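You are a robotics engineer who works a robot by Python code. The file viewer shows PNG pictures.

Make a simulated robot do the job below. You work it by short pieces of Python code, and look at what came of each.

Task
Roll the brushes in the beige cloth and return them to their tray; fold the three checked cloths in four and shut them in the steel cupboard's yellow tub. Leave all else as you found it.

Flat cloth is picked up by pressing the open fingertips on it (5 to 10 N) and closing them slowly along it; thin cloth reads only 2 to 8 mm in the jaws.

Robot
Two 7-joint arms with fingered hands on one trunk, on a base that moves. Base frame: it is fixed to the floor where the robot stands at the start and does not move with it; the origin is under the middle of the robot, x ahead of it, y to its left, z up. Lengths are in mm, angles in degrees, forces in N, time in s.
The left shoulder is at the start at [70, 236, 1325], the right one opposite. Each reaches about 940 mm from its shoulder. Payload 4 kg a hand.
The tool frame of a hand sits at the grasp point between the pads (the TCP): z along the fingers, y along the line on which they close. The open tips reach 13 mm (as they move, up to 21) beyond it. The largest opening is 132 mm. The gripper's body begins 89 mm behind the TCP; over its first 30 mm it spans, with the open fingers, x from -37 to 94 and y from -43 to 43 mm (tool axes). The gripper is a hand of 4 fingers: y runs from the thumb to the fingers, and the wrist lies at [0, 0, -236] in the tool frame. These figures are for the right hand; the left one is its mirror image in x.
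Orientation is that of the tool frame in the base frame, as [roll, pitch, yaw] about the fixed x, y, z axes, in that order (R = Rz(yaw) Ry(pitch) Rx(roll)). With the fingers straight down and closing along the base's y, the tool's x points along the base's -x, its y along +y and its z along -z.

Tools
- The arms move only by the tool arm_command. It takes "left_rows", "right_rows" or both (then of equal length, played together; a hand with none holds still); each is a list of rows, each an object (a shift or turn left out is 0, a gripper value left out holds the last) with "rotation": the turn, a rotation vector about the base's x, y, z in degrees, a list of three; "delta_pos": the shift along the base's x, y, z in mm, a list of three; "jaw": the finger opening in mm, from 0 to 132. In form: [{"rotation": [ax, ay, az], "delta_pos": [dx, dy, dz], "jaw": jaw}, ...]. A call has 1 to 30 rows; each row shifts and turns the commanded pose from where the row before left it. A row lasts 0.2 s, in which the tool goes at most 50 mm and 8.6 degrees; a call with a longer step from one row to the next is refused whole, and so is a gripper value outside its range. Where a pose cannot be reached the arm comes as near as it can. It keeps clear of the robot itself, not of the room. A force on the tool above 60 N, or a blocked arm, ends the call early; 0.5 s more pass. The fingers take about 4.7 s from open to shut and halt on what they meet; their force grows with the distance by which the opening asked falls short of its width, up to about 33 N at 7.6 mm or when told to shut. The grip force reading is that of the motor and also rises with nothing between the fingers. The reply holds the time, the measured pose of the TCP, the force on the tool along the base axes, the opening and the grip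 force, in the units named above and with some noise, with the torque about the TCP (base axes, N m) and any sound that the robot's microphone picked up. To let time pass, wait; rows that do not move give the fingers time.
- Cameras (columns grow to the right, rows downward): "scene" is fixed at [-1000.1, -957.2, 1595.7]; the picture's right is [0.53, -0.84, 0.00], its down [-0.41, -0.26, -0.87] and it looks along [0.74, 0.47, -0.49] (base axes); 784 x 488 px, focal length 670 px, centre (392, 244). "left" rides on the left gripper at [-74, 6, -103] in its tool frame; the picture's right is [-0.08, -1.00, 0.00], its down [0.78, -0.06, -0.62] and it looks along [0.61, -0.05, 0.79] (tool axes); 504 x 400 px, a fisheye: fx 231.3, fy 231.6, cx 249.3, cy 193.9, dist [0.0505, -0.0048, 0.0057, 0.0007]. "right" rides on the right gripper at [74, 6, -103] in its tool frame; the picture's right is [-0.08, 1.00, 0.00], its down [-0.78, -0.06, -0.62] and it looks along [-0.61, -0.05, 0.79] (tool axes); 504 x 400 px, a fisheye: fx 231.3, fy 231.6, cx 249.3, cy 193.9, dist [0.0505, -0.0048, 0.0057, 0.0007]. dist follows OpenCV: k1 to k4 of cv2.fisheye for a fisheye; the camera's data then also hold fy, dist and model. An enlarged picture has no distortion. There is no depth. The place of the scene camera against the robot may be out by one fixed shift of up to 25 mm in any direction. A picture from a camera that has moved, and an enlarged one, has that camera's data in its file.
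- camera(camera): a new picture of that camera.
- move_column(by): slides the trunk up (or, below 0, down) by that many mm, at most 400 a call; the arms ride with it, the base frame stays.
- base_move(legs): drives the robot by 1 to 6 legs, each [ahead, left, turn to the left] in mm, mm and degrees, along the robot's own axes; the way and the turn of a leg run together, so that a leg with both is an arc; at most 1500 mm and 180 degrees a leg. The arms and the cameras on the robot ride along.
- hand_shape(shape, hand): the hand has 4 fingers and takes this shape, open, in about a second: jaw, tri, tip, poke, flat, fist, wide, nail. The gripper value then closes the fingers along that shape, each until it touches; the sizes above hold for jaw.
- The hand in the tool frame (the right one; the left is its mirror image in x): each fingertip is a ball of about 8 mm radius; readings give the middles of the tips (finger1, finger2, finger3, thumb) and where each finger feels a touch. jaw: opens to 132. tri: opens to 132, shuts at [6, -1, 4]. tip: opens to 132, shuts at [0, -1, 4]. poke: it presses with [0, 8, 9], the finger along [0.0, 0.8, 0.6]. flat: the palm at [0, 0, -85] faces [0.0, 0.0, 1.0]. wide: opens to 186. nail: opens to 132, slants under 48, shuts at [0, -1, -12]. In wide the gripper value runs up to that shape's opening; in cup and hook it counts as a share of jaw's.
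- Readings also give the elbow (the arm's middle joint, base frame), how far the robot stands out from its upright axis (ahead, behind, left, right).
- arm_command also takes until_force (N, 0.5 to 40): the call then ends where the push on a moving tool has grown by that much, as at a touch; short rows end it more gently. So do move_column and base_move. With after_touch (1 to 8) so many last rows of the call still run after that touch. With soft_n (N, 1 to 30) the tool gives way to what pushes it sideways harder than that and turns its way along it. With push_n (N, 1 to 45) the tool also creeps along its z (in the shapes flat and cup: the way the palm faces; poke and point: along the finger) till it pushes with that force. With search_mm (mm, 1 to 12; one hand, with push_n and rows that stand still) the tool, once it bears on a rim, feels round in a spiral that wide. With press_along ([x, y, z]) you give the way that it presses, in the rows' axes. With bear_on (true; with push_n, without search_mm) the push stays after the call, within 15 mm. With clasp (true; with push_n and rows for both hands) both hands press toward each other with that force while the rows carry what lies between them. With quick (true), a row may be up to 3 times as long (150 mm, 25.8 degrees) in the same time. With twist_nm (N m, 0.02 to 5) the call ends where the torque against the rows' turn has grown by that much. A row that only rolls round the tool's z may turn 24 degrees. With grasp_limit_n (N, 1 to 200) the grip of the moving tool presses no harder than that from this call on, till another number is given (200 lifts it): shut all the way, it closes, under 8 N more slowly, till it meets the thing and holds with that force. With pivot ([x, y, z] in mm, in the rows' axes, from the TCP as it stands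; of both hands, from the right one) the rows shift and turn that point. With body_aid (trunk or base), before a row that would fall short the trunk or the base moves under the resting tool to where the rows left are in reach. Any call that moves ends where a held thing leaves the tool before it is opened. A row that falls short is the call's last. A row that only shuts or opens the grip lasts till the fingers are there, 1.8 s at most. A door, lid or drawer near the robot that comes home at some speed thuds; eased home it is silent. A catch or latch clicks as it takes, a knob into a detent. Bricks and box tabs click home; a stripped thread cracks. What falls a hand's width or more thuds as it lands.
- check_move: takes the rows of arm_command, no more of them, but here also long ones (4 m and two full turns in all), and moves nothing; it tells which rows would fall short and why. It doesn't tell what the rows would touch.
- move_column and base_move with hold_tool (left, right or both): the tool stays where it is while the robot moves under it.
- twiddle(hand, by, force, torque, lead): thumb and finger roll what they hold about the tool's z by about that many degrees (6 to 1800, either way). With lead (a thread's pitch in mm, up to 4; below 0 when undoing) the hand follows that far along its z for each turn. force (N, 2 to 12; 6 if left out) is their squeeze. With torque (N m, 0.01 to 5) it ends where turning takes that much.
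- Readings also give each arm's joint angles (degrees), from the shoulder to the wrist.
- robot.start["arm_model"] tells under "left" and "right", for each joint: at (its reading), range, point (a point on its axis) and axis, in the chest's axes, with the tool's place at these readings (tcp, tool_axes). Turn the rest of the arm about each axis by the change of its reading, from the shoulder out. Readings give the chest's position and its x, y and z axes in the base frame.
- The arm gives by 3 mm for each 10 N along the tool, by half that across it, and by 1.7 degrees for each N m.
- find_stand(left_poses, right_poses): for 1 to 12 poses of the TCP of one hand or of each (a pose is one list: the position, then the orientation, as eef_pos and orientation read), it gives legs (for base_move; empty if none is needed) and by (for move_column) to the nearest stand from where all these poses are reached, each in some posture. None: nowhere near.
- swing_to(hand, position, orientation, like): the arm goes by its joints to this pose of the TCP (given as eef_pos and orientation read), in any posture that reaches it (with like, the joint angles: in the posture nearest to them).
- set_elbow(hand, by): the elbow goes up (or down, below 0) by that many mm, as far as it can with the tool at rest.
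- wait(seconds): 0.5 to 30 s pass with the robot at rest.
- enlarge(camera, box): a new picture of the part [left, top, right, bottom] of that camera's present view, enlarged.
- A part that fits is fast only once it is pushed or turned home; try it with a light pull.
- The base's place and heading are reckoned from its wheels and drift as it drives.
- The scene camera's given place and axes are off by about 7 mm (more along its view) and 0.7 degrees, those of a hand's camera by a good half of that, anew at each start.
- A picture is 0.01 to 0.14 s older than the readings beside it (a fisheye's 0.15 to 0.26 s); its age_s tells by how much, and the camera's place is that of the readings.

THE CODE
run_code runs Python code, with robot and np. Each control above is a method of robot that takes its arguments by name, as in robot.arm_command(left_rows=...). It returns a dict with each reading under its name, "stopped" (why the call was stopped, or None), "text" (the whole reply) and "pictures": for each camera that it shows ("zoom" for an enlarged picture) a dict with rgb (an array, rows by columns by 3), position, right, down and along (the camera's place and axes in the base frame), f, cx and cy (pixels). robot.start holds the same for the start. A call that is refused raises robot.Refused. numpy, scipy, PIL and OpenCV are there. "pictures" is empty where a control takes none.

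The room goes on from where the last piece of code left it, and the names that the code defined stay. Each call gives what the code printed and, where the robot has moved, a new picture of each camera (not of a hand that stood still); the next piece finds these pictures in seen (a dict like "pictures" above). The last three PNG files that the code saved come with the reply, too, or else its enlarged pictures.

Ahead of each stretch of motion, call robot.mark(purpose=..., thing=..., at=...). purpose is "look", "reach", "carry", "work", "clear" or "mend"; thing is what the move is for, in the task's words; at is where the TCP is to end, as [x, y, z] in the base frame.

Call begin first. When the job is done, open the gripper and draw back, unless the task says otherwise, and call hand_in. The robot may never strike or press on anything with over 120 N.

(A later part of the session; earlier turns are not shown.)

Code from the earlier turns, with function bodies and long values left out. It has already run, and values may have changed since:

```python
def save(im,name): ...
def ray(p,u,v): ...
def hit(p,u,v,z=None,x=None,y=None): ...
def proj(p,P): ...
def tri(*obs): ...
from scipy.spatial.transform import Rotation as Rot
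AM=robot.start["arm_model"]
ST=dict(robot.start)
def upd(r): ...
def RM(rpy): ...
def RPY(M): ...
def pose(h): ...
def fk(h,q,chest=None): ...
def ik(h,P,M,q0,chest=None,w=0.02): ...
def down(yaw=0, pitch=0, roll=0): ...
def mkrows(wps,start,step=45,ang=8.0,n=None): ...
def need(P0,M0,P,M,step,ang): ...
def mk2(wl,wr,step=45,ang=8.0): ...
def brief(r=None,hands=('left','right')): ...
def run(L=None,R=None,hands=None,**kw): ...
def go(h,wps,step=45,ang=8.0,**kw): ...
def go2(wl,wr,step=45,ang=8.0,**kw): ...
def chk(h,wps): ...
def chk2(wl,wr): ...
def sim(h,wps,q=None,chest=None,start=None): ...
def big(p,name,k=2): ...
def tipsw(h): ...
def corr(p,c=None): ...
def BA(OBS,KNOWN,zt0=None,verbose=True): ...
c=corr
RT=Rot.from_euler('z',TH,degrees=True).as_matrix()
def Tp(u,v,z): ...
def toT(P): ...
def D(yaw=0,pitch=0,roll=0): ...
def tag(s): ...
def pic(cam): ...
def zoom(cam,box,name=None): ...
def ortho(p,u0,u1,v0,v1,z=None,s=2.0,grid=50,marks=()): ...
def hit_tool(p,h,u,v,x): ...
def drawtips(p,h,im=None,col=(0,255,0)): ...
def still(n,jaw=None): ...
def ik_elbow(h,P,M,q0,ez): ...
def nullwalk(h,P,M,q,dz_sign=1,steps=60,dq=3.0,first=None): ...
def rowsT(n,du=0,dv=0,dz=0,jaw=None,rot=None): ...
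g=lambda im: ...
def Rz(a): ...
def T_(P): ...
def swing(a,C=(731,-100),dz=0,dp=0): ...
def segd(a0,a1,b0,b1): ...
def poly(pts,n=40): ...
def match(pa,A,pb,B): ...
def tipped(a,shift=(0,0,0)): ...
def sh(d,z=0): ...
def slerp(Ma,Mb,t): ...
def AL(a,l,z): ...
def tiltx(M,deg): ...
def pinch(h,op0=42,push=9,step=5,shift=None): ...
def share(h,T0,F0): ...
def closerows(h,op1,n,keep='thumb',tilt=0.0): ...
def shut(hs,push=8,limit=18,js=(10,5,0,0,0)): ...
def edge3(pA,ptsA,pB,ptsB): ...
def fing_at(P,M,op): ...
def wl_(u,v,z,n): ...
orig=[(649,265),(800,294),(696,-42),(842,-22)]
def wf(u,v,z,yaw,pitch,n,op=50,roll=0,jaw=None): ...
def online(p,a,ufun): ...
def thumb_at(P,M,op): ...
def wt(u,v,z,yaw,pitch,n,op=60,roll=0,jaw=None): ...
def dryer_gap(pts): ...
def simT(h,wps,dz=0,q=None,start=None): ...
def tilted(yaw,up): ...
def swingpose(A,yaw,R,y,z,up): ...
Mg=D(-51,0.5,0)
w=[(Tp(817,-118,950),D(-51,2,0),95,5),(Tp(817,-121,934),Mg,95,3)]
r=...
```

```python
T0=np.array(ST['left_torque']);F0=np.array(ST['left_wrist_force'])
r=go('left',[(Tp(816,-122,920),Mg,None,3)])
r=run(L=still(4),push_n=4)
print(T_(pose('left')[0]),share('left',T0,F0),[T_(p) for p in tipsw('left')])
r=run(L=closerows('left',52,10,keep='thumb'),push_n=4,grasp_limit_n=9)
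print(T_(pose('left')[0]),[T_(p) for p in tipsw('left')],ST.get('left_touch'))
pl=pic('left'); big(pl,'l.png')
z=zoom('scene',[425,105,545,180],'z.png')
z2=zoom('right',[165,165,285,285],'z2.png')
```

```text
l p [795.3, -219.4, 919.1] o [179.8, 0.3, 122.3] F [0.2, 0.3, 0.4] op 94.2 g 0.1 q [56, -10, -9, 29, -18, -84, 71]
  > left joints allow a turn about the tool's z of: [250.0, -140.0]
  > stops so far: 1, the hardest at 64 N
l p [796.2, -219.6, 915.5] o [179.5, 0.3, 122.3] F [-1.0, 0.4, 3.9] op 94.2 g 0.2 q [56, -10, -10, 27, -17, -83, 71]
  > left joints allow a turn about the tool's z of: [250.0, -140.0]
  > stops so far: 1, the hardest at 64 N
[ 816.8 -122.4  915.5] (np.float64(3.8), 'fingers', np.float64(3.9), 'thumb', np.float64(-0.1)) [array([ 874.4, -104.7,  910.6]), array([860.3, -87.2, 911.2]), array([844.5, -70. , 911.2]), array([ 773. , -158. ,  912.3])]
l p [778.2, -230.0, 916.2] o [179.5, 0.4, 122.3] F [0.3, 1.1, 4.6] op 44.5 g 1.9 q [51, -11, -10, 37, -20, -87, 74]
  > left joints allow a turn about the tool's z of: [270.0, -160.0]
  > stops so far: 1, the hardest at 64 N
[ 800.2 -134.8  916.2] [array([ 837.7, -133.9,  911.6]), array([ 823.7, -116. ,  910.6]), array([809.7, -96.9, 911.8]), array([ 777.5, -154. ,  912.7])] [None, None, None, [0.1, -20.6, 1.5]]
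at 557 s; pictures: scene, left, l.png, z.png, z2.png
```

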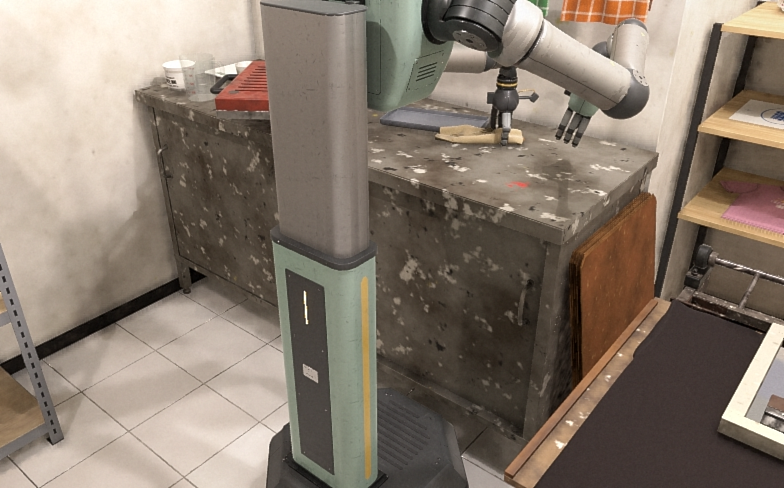

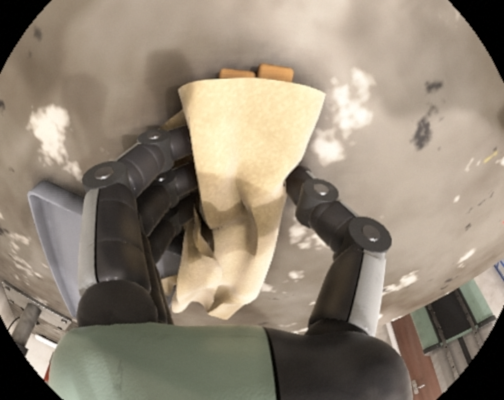

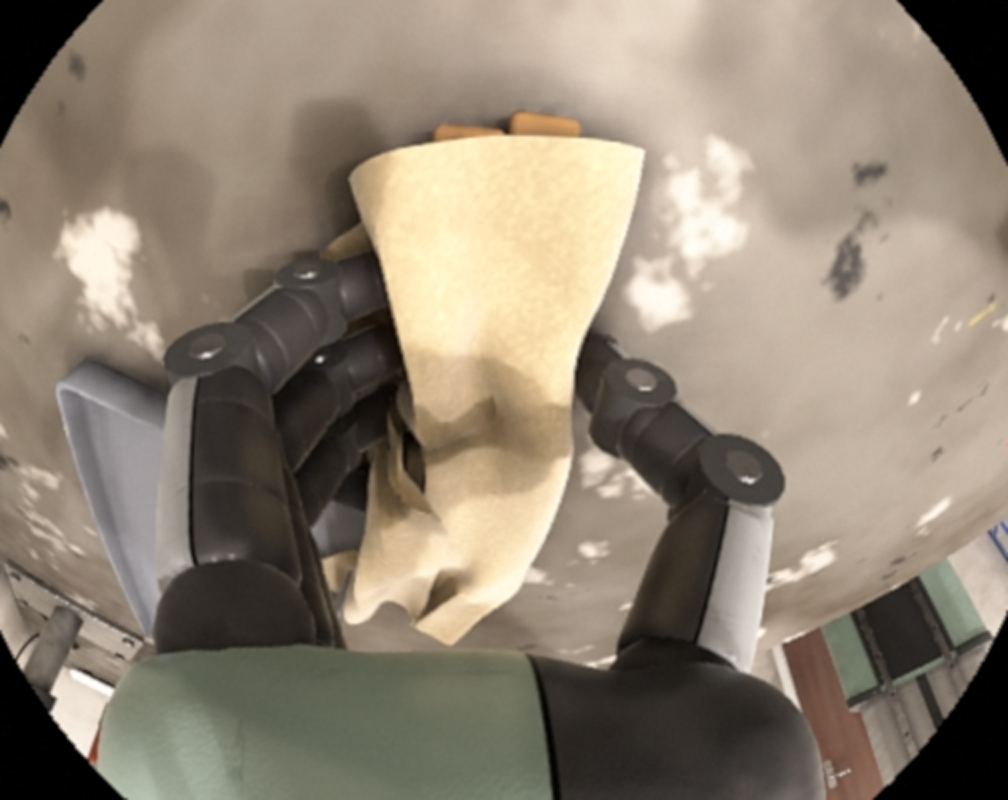

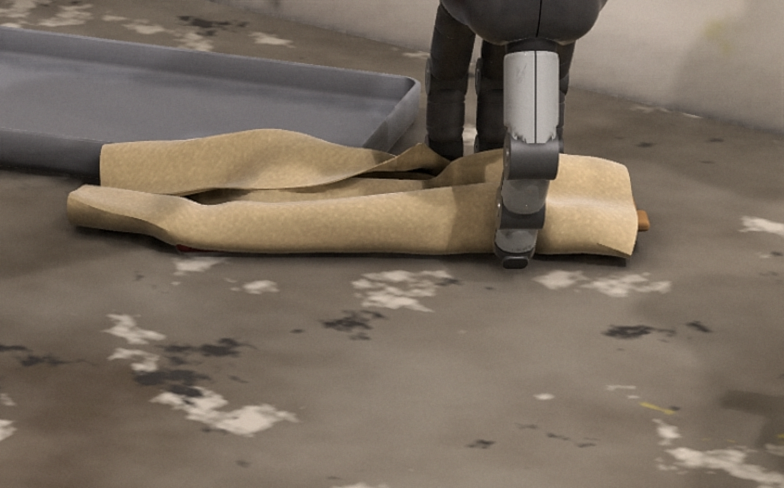

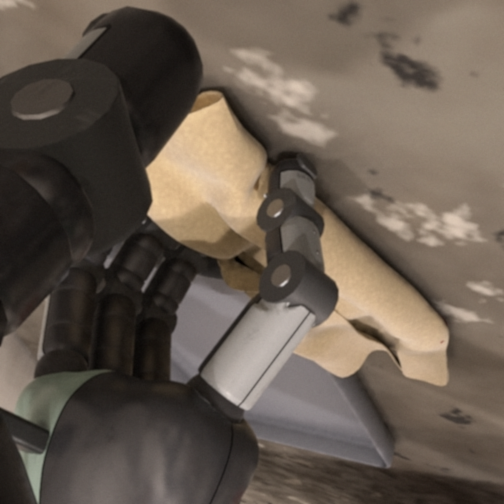

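```python
r=run(L=still(1,38)+still(1,32)+still(3,0),push_n=2,grasp_limit_n=10)
print(T_(pose('left')[0]),[T_(p) for p in tipsw('left')],ST.get('left_touch'))
pl=pic('left'); big(pl,'l.png')
z=zoom('scene',[425,105,545,180],'z.png')
z2=zoom('right',[165,165,285,285],'z2.png')
```

```text
l p [776.7, -230.0, 916.9] o [179.7, 0.3, 122.2] F [0.4, -0.2, 2.9] op 39.0 g 9.8 q [50, -11, -10, 38, -20, -88, 74]
  > left joints allow a turn about the tool's z of: [270.0, -160.0]
  > stops so far: 1, the hardest at 64 N
[ 798.7 -135.   916.9] [array([ 833.1, -136.4,  912.7]), array([ 818.6, -118.4,  911.6]), array([ 805.5, -100.9,  912.1]), array([ 777.5, -152.4,  913.1])] [[-22.7, 20.3, 5.2], [-0.5, 19.8, 4.1], None, [0.2, -20.0, 3.7]]
at 558 s; pictures: scene, left, l.png, z.png, z2.png
```

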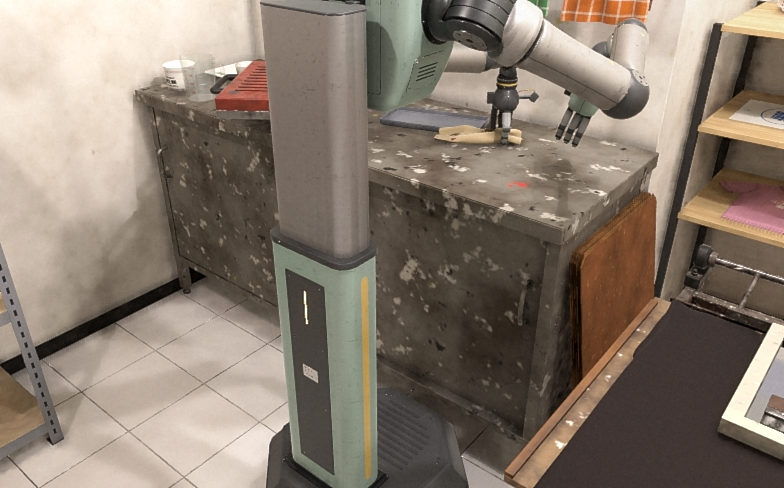

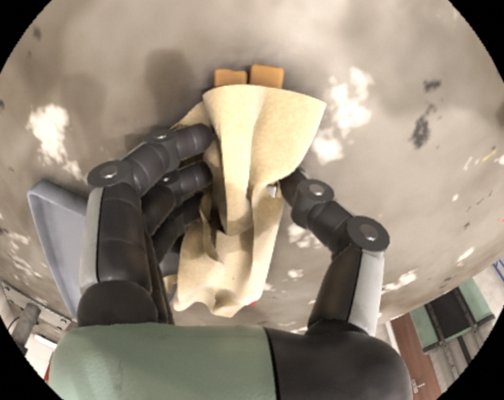

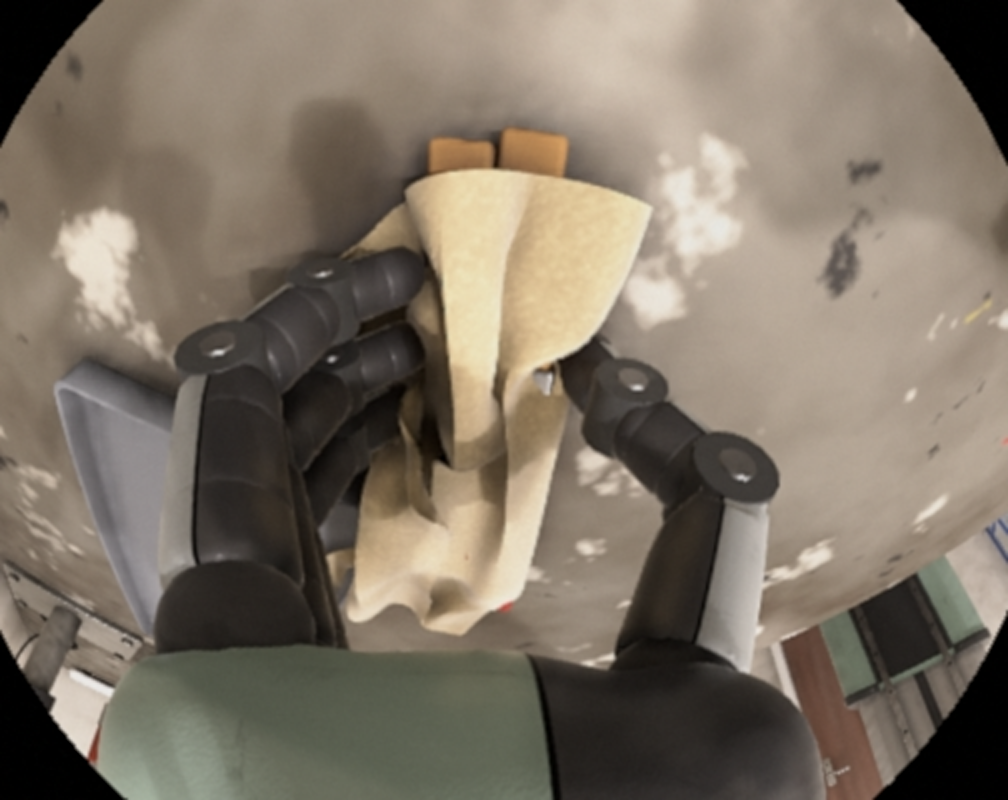

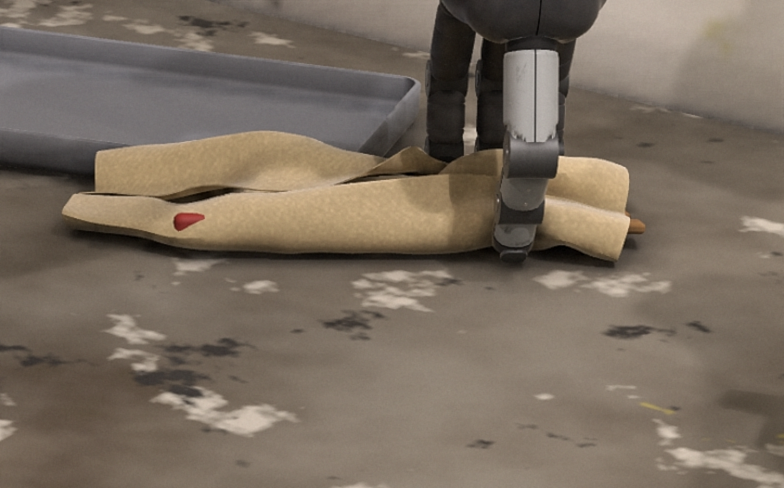

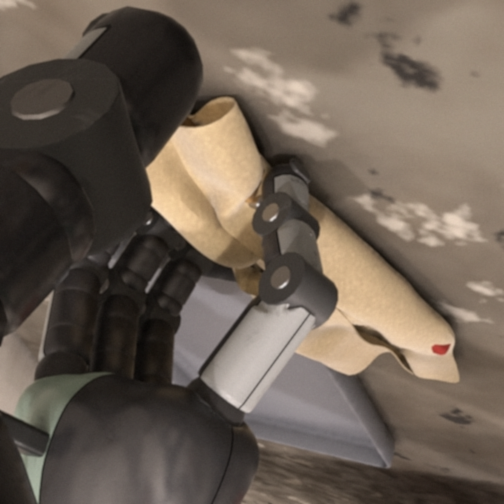

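```python
robot.mark(purpose='carry',thing='brushes in the beige cloth',at=Tp(735,140,922).tolist())
P,M=pose('left')
w=[(P+Tp(-3,0,8),tilted(-51,2),None,2),(P+Tp(-25,3,18),tilted(-51,5),None,4)]
r=go('left',w,grasp_limit_n=7)
print(T_(pose('left')[0]),ST.get('left_touch'))
pl=pic('left'); big(pl,'l.png')
z=zoom('scene',[410,105,530,180],'z.png')
z2=zoom('right',[175,165,295,285],'z2.png')
```

```text
l p [751.9, -224.5, 934.1] o [-179.6, 4.7, 121.7] F [0.5, 0.0, -0.5] op 37.2 g 7.2 q [40, -11, -4, 58, -25, -96, 74]
  > left joints allow a turn about the tool's z of: [360.0, -170.0]
  > stops so far: 1, the hardest at 64 N
[ 773.4 -132.5  934.1] [[-22.2, 19.0, 4.6], [-0.2, 19.4, 4.5], [23.0, 20.0, 5.3], [-0.2, -19.8, 4.5]]
at 561 s; pictures: scene, left, l.png, z.png, z2.png
```

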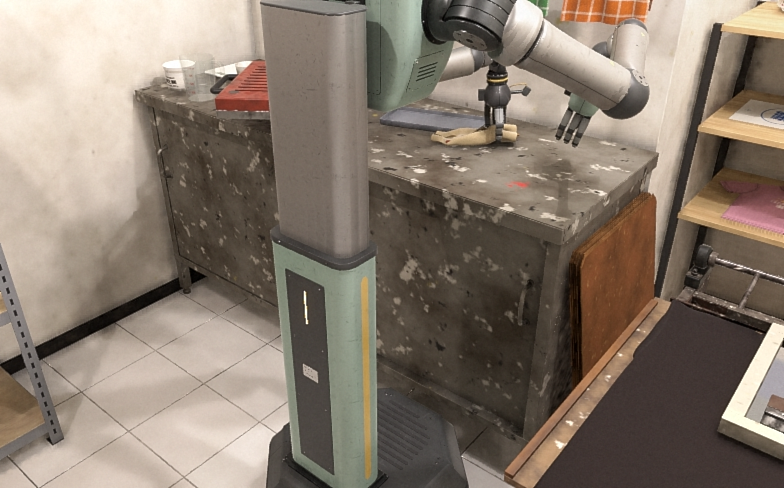

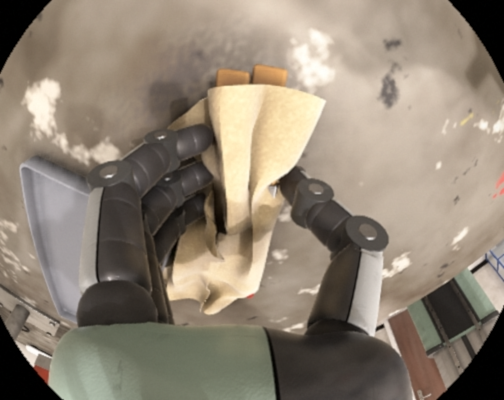

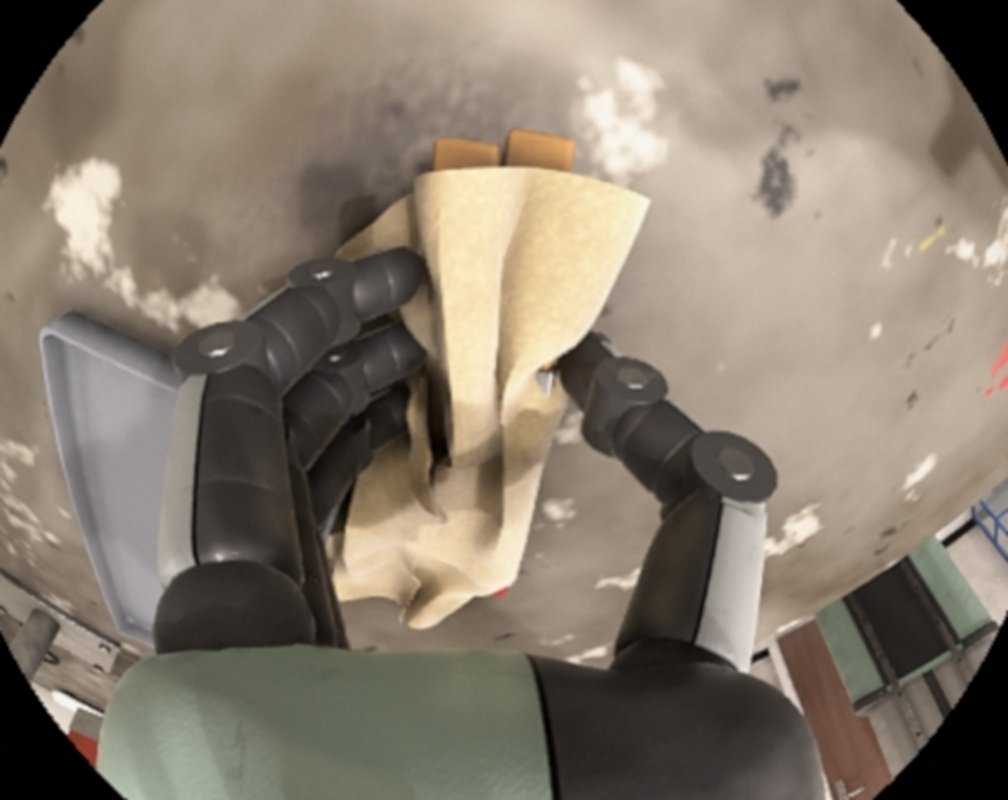

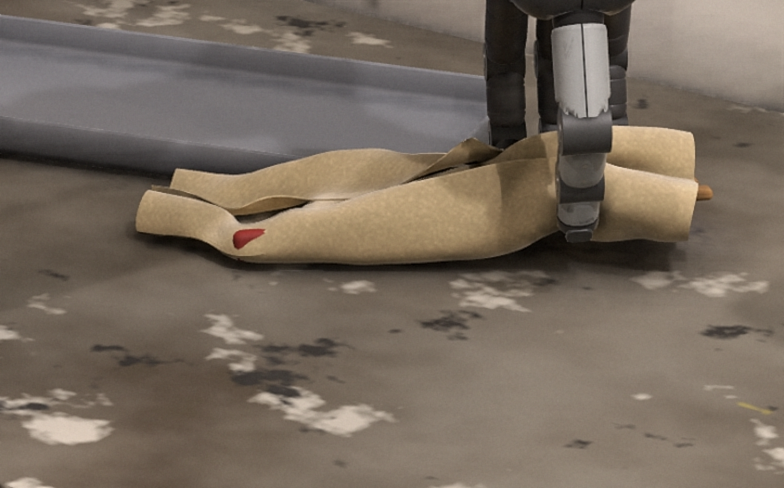

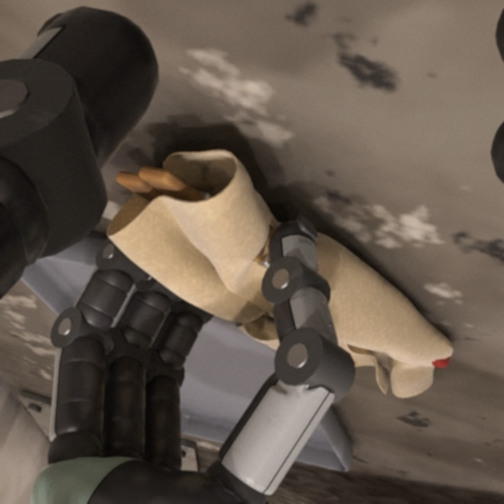

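```python
P,M=pose('left')
w=[(P+Tp(-48,6,8),tilted(-51,7),None,7)]
r=go('left',w)
print(T_(pose('left')[0]),ST.get('left_touch'))
pl=pic('left'); big(pl,'l.png')
z=zoom('scene',[365,95,535,195],'z.png')
z2=zoom('right',[200,165,330,295],'z2.png')
```

```text
l p [704.3, -212.5, 942.1] o [179.8, 6.9, 122.3] F [0.1, 0.1, -0.5] op 37.0 g 7.1 q [28, -12, -6, 78, -16, -102, 66]
  > left joints allow a turn about the tool's z of: [20.0, -180.0]
  > stops so far: 1, the hardest at 64 N
[ 724.7 -126.3  942.1] [[-22.9, 18.9, 5.3], [0.3, 18.9, 6.5], [23.1, 19.9, 6.9], [0.1, -20.0, 5.9]]
at 566 s; pictures: scene, left, l.png, z.png, z2.png
```

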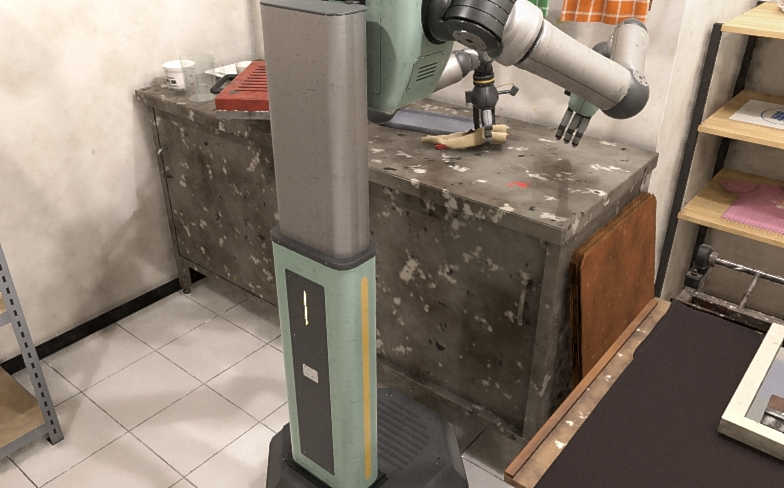

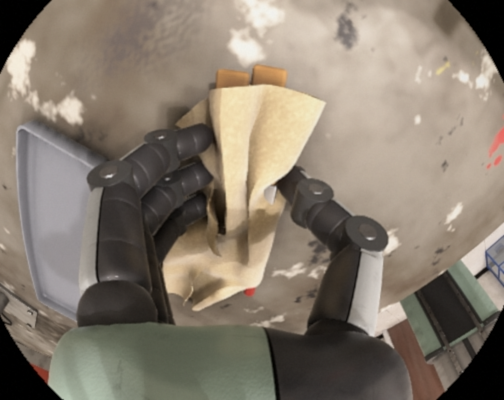

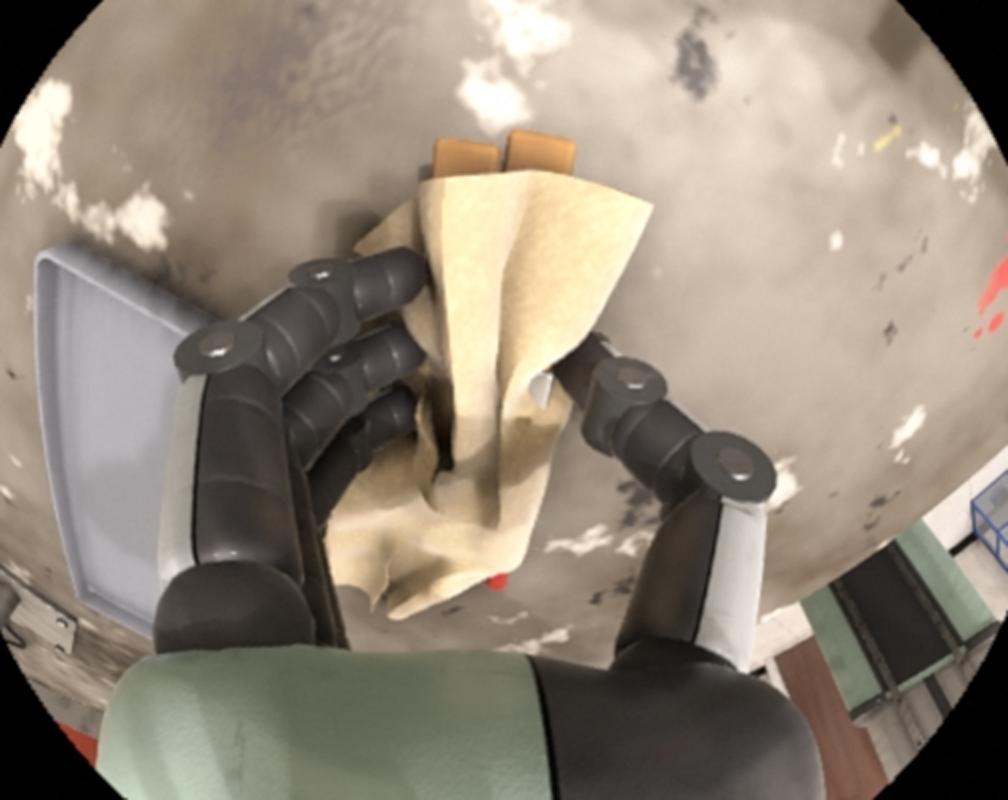

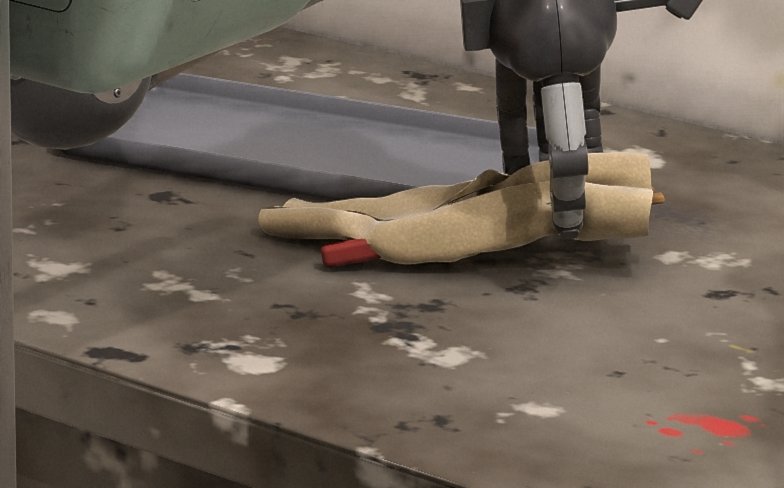

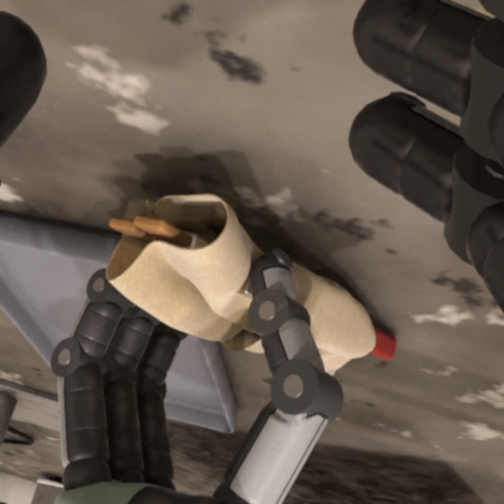

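```python
z3=zoom('scene',[412,118,492,168],'z3.png')
z1=zoom('left',[130,200,300,335],'z1.png')
save(ortho(pl,620,940,-200,320,z=921,s=1.7,marks=orig),'a.png')
print('fl',T_(hit(c(z),168,73,z=921)),'fr(left cam)',T_(hit(c(pl),21,127,z=921)),'fl(left cam)',T_(hit(c(pl),40,298,z=921)))
print('handle tip',[T_(hit(c(z),326,255,z=q)) for q in (906,910,914)],'hole',[T_(hit(c(z),372,247,z=q)) for q in (910,914)])
P,res=tri((c(z),326,254),(c(z2),392,345)); print(T_(P),res)
```

```text
fl [819.  262.2 921. ] fr(left cam) [877.8 -33.9 921. ] fl(left cam) [812.9 251.8 921. ]
handle tip [array([633. , -12.2, 906. ]), array([624.4, -18.2, 910. ]), array([615.9, -24.3, 914. ])] hole [array([653.9, -32.4, 910. ]), array([645.3, -38.3, 914. ])]
[615.8 -24.5 913.7] [1.0, 1.0]
at 566 s; pictures: z3.png, z1.png, a.png
```

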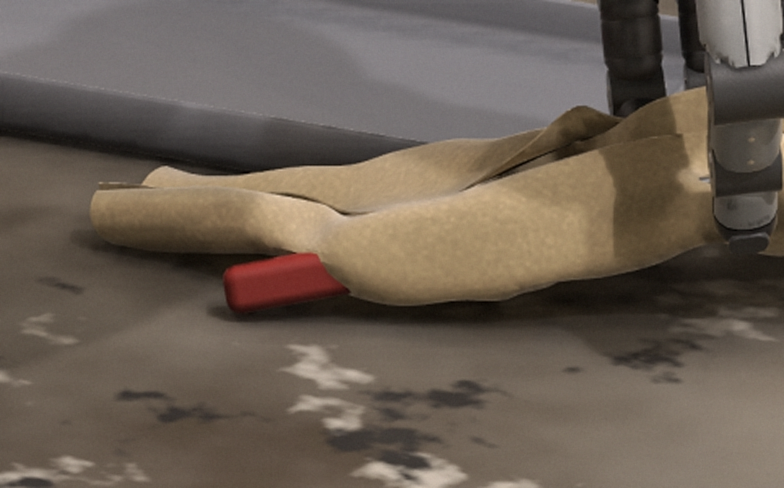

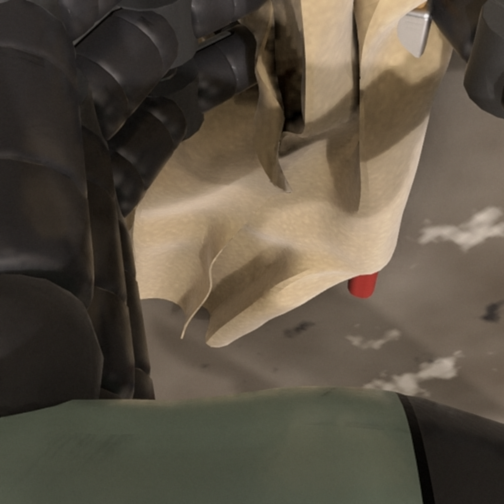

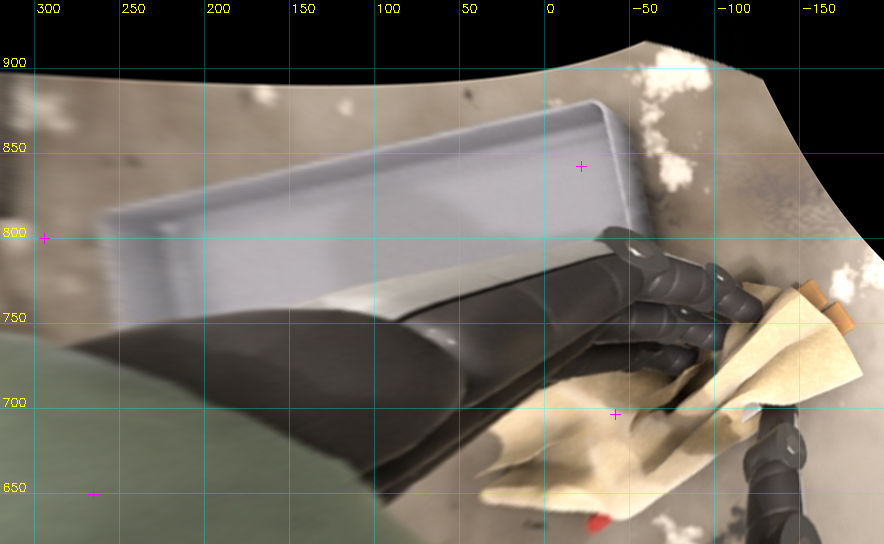

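```python
r=upd(robot.move_column(by=60,hold_tool='both')); brief(r)
A=(716,-4)
w=[(*swingpose(A,-48,100,-55,955,8),None,4),(*swingpose(A,-30,106,-36,963,9),None,5),(*swingpose(A,-5,110,-22,966,10),None,6)]
rest=[(*swingpose(A,30,112,-15,966,10),None,6),(*swingpose(A,60,112,-20,966,9),None,6),(*swingpose(A,90,112,-35,955,6),None,6),(*swingpose(A,90,112,-35,925,0),None,6)]
print([T_(x[0]) for x in w+rest])
r=chk('left',w+rest)
if 'every row' in r['text']:
    r=go('left',w)
    print(T_(pose('left')[0]),ST.get('left_touch'))
    pl=pic('left'); big(pl,'l.png')
    z=zoom('scene',[385,90,535,184],'z.png')
    z2=zoom('right',[150,175,280,305],'z2.png')
```

```text
l p [703.8, -212.1, 941.4] o [179.8, 7.3, 122.3] F [0.0, 0.3, -0.3] op 37.0 g 7.2 q [26, -10, -8, 71, -18, -92, 68]
r p [690.5, -456.4, 1004.5] o [-162.2, 16.7, -82.0] F [0.1, -0.4, 0.8] op 50.5 g 0.1 q [47, 34, -43, 76, -76, -25, -85]
  > stops so far: 1, the hardest at 64 N
[array([ 742. , -115.1,  955. ]), array([789.8, -88.2, 963. ]), array([823.7, -35.5, 966. ]), array([820.5,  39. , 966. ]), array([789.3,  83. , 966. ]), array([751., 108., 955.]), array([751., 108., 925.])]
Traceback (most recent call last):
  File "code207", line 6, in <module>
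    r=chk('left',w+rest)
  File "code4", line 57, in chk
    r=robot.check_move(**{h+'_rows':rows});print(r['text']);return r
Refused: the rows must be a list of 1 to 30 entries
at 568 s; pictures: scene
```

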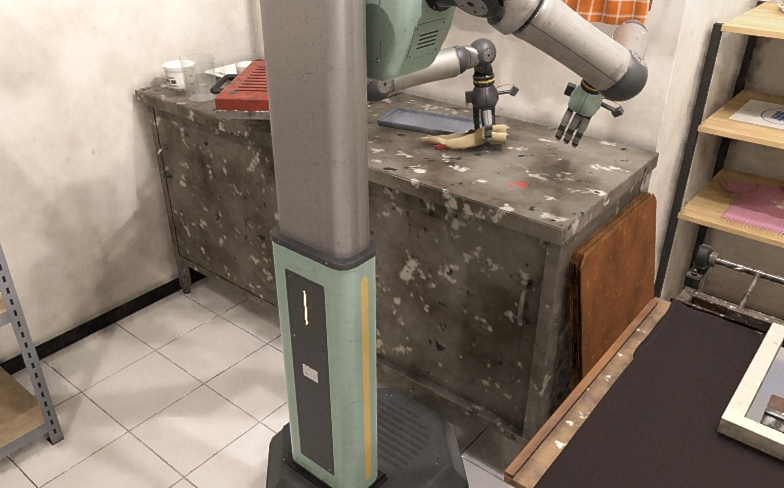

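```python
def chk(h,wps):
    rows=mkrows([w[:3] for w in wps],pose(h),4000,170)
    r=robot.check_move(**{h+'_rows':rows});print(r['text']);return r
r=chk('left',w+rest)
if 'every row' in r['text']:
    r=go('left',w)
    print(T_(pose('left')[0]),ST.get('left_touch'))
    pl=pic('left'); big(pl,'l.png')
    z=zoom('scene',[385,90,535,184],'z.png')
    z2=zoom('right',[150,175,280,305],'z2.png')
```

```text
every row is in reach
left fingertips at the last pose, as now bent (base frame): [[737.0, 43.0, 920.0], [734.0, 20.0, 920.0], [731.0, -3.0, 920.0], [788.0, 14.0, 922.0]]
STOPPED: stopped in row 5 (left hand): the held thing left the tool; the commanded pose is now the measured one
l p [729.5, -200.8, 956.0] o [180.0, 7.9, 127.2] F [-0.4, 0.0, 0.1] op 25.5 g 0.0 q [30, -10, -6, 68, -15, -92, 69]
  > left joints allow a turn about the tool's z of: [360.0, -140.0]
  > stops so far: 1, the hardest at 64 N
  > stopped in row 5 (left hand): the held thing left the tool; the commanded pose is now the measured one
[ 748.3 -111.7  956. ] [[-22.7, 19.8, 4.8], [-0.8, 19.3, 5.7], [22.9, 19.3, 6.8], [-0.2, -19.9, 5.3]]
at 570 s; pictures: scene, left, l.png, z.png, z2.png
```

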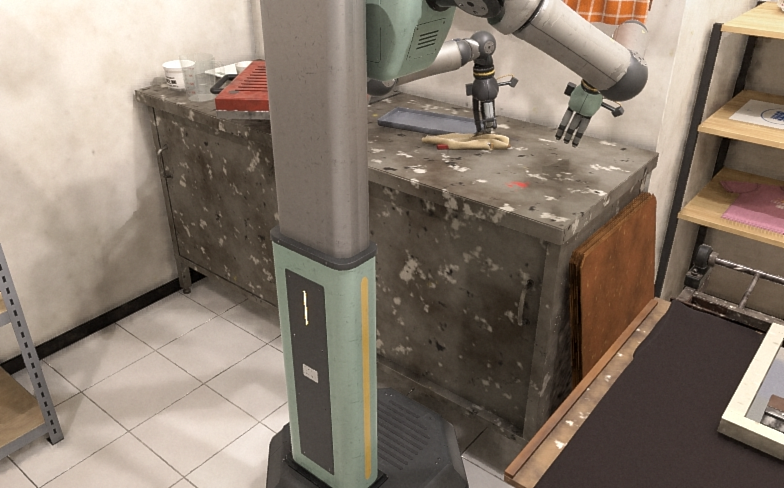

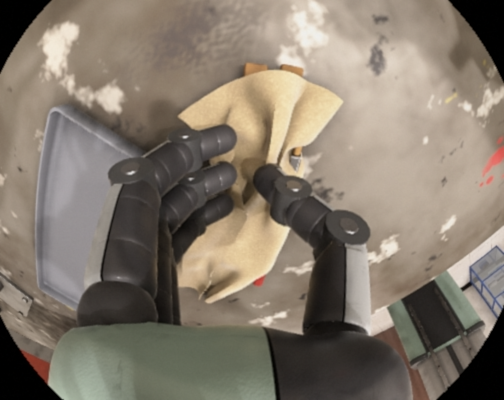

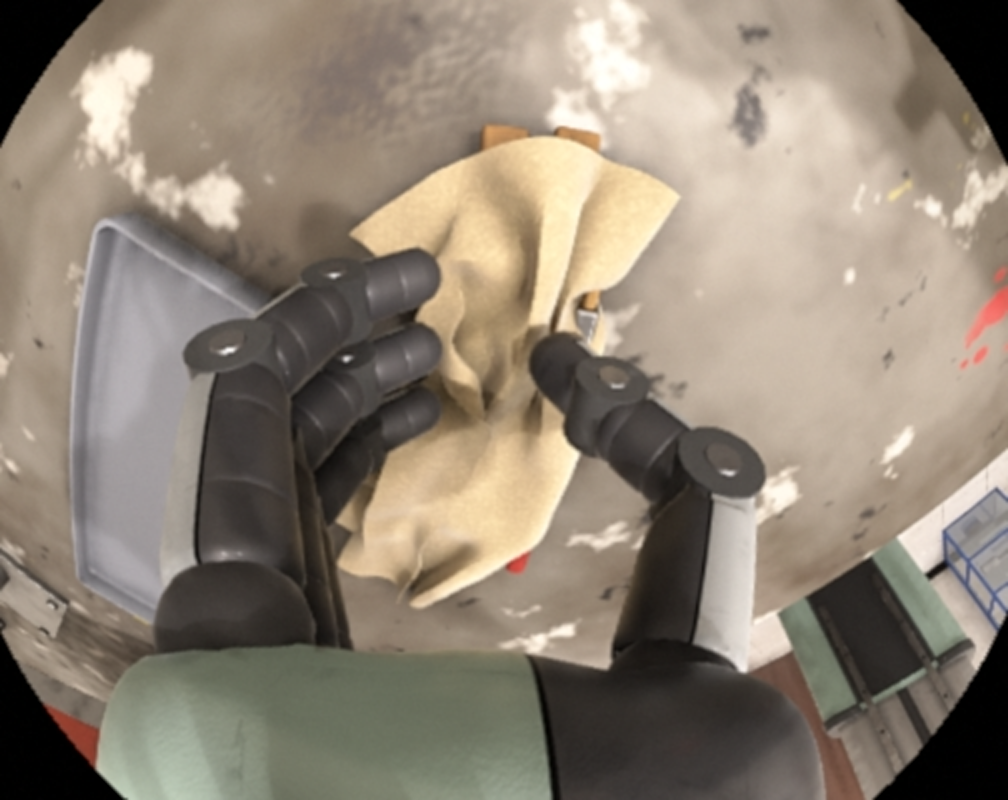

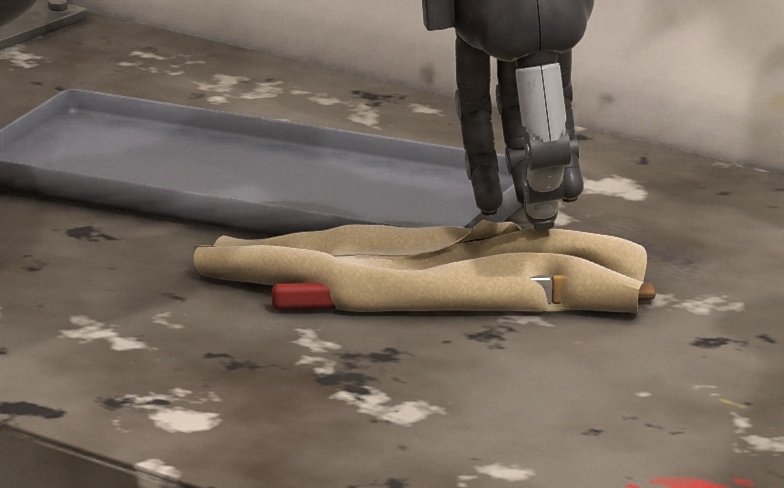

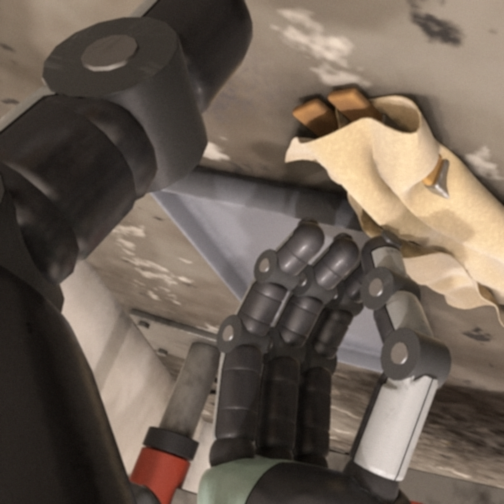

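```python
robot.mark(purpose='mend',thing='brushes in the beige cloth',at=Tp(700,-90,918).tolist())
w=[(Tp(722,-98,965),D(-52,1,0),85,7)]
r=go('left',w,grasp_limit_n=15)
pl=pic('left'); big(pl,'l.png')
save(ortho(pl,590,850,-220,100,z=912,s=3,marks=[T_(p) for p in tipsw('left')]),'a.png')
z3=zoom('scene',[415,122,515,170],'z3.png')
```

```text
l p [705.6, -184.4, 965.6] o [179.2, 0.5, 121.4] F [0.2, 0.1, -0.3] op 84.0 g 0.0 q [30, -8, -9, 71, -17, -100, 67]
  > left joints allow a turn about the tool's z of: [300.0, -190.0]
  > stops so far: 1, the hardest at 64 N
at 573 s; pictures: scene, left, l.png, a.png, z3.png
```

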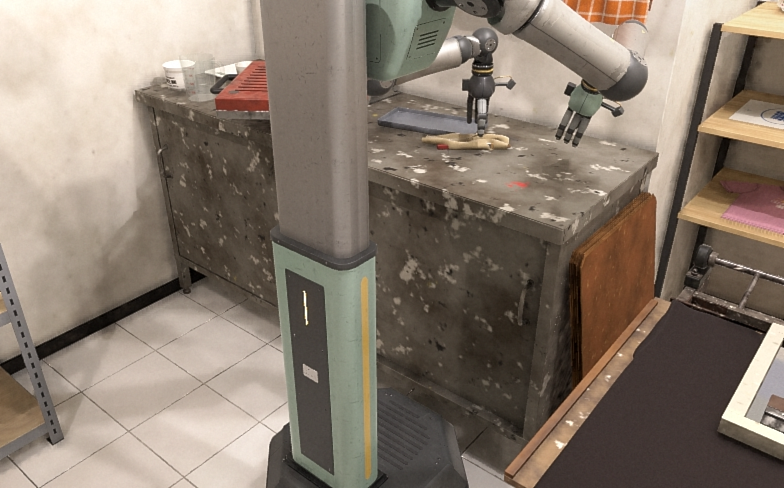

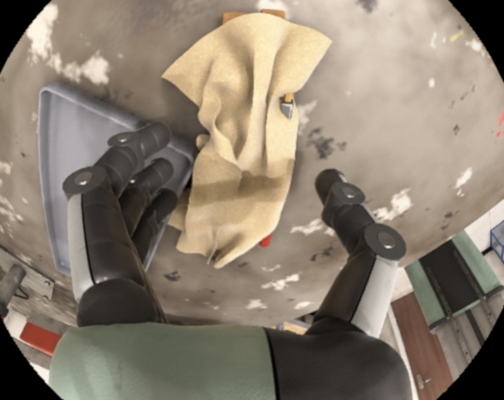

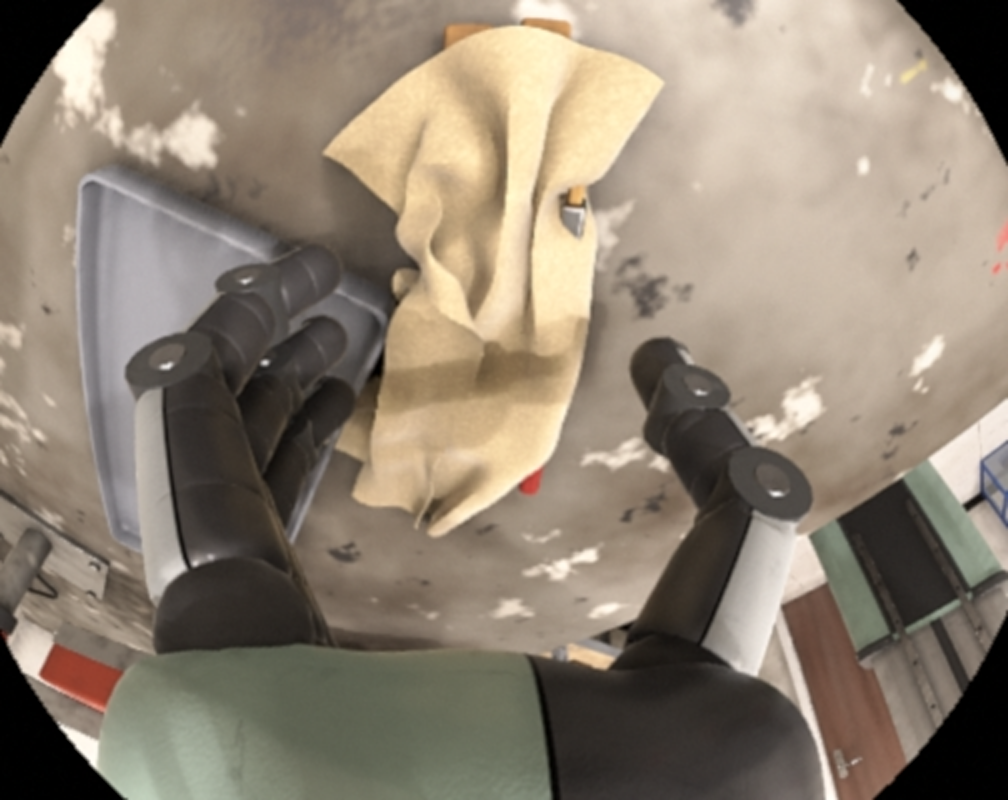

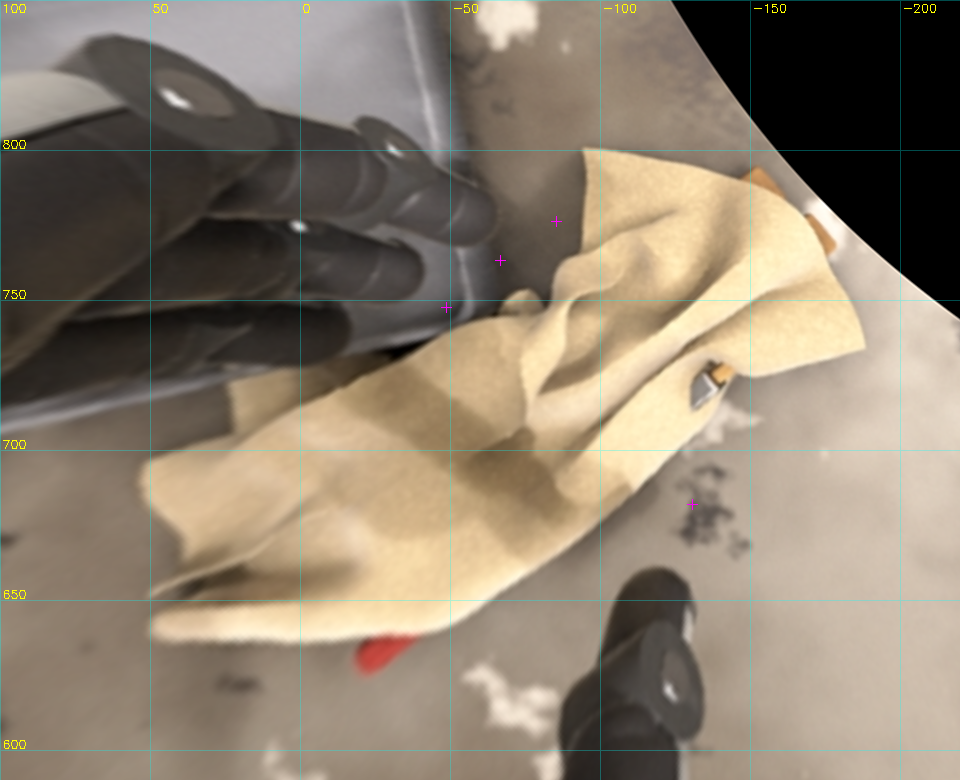

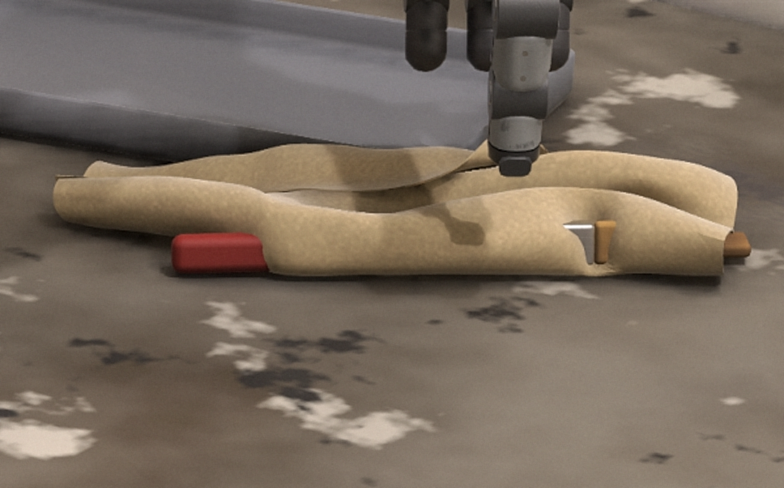

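```python
robot.mark(purpose='mend',thing='beige cloth caught in the tray',at=Tp(668,22,918).tolist())
w=[(Tp(690,-30,972),D(-68,1,0),76,3),(Tp(668,20,962),D(-82,0,0),70,3)]
r=go('left',w)
pl=pic('left'); big(pl,'l.png')
save(ortho(pl,590,810,-140,120,z=908,s=3.5,marks=[T_(p) for p in tipsw('left')]),'a.png')
z1=zoom('left',[110,90,330,310],'z1.png')
```

```text
l p [665.6, -60.5, 961.2] o [179.9, 0.1, 90.7] F [0.5, -0.3, 0.0] op 68.0 g 0.1 q [20, -7, 10, 87, -34, -108, 34]
  > left joints allow a turn about the tool's z of: [70.0, -210.0]
  > stops so far: 1, the hardest at 64 N
at 574 s; pictures: scene, left, l.png, a.png, z1.png
```

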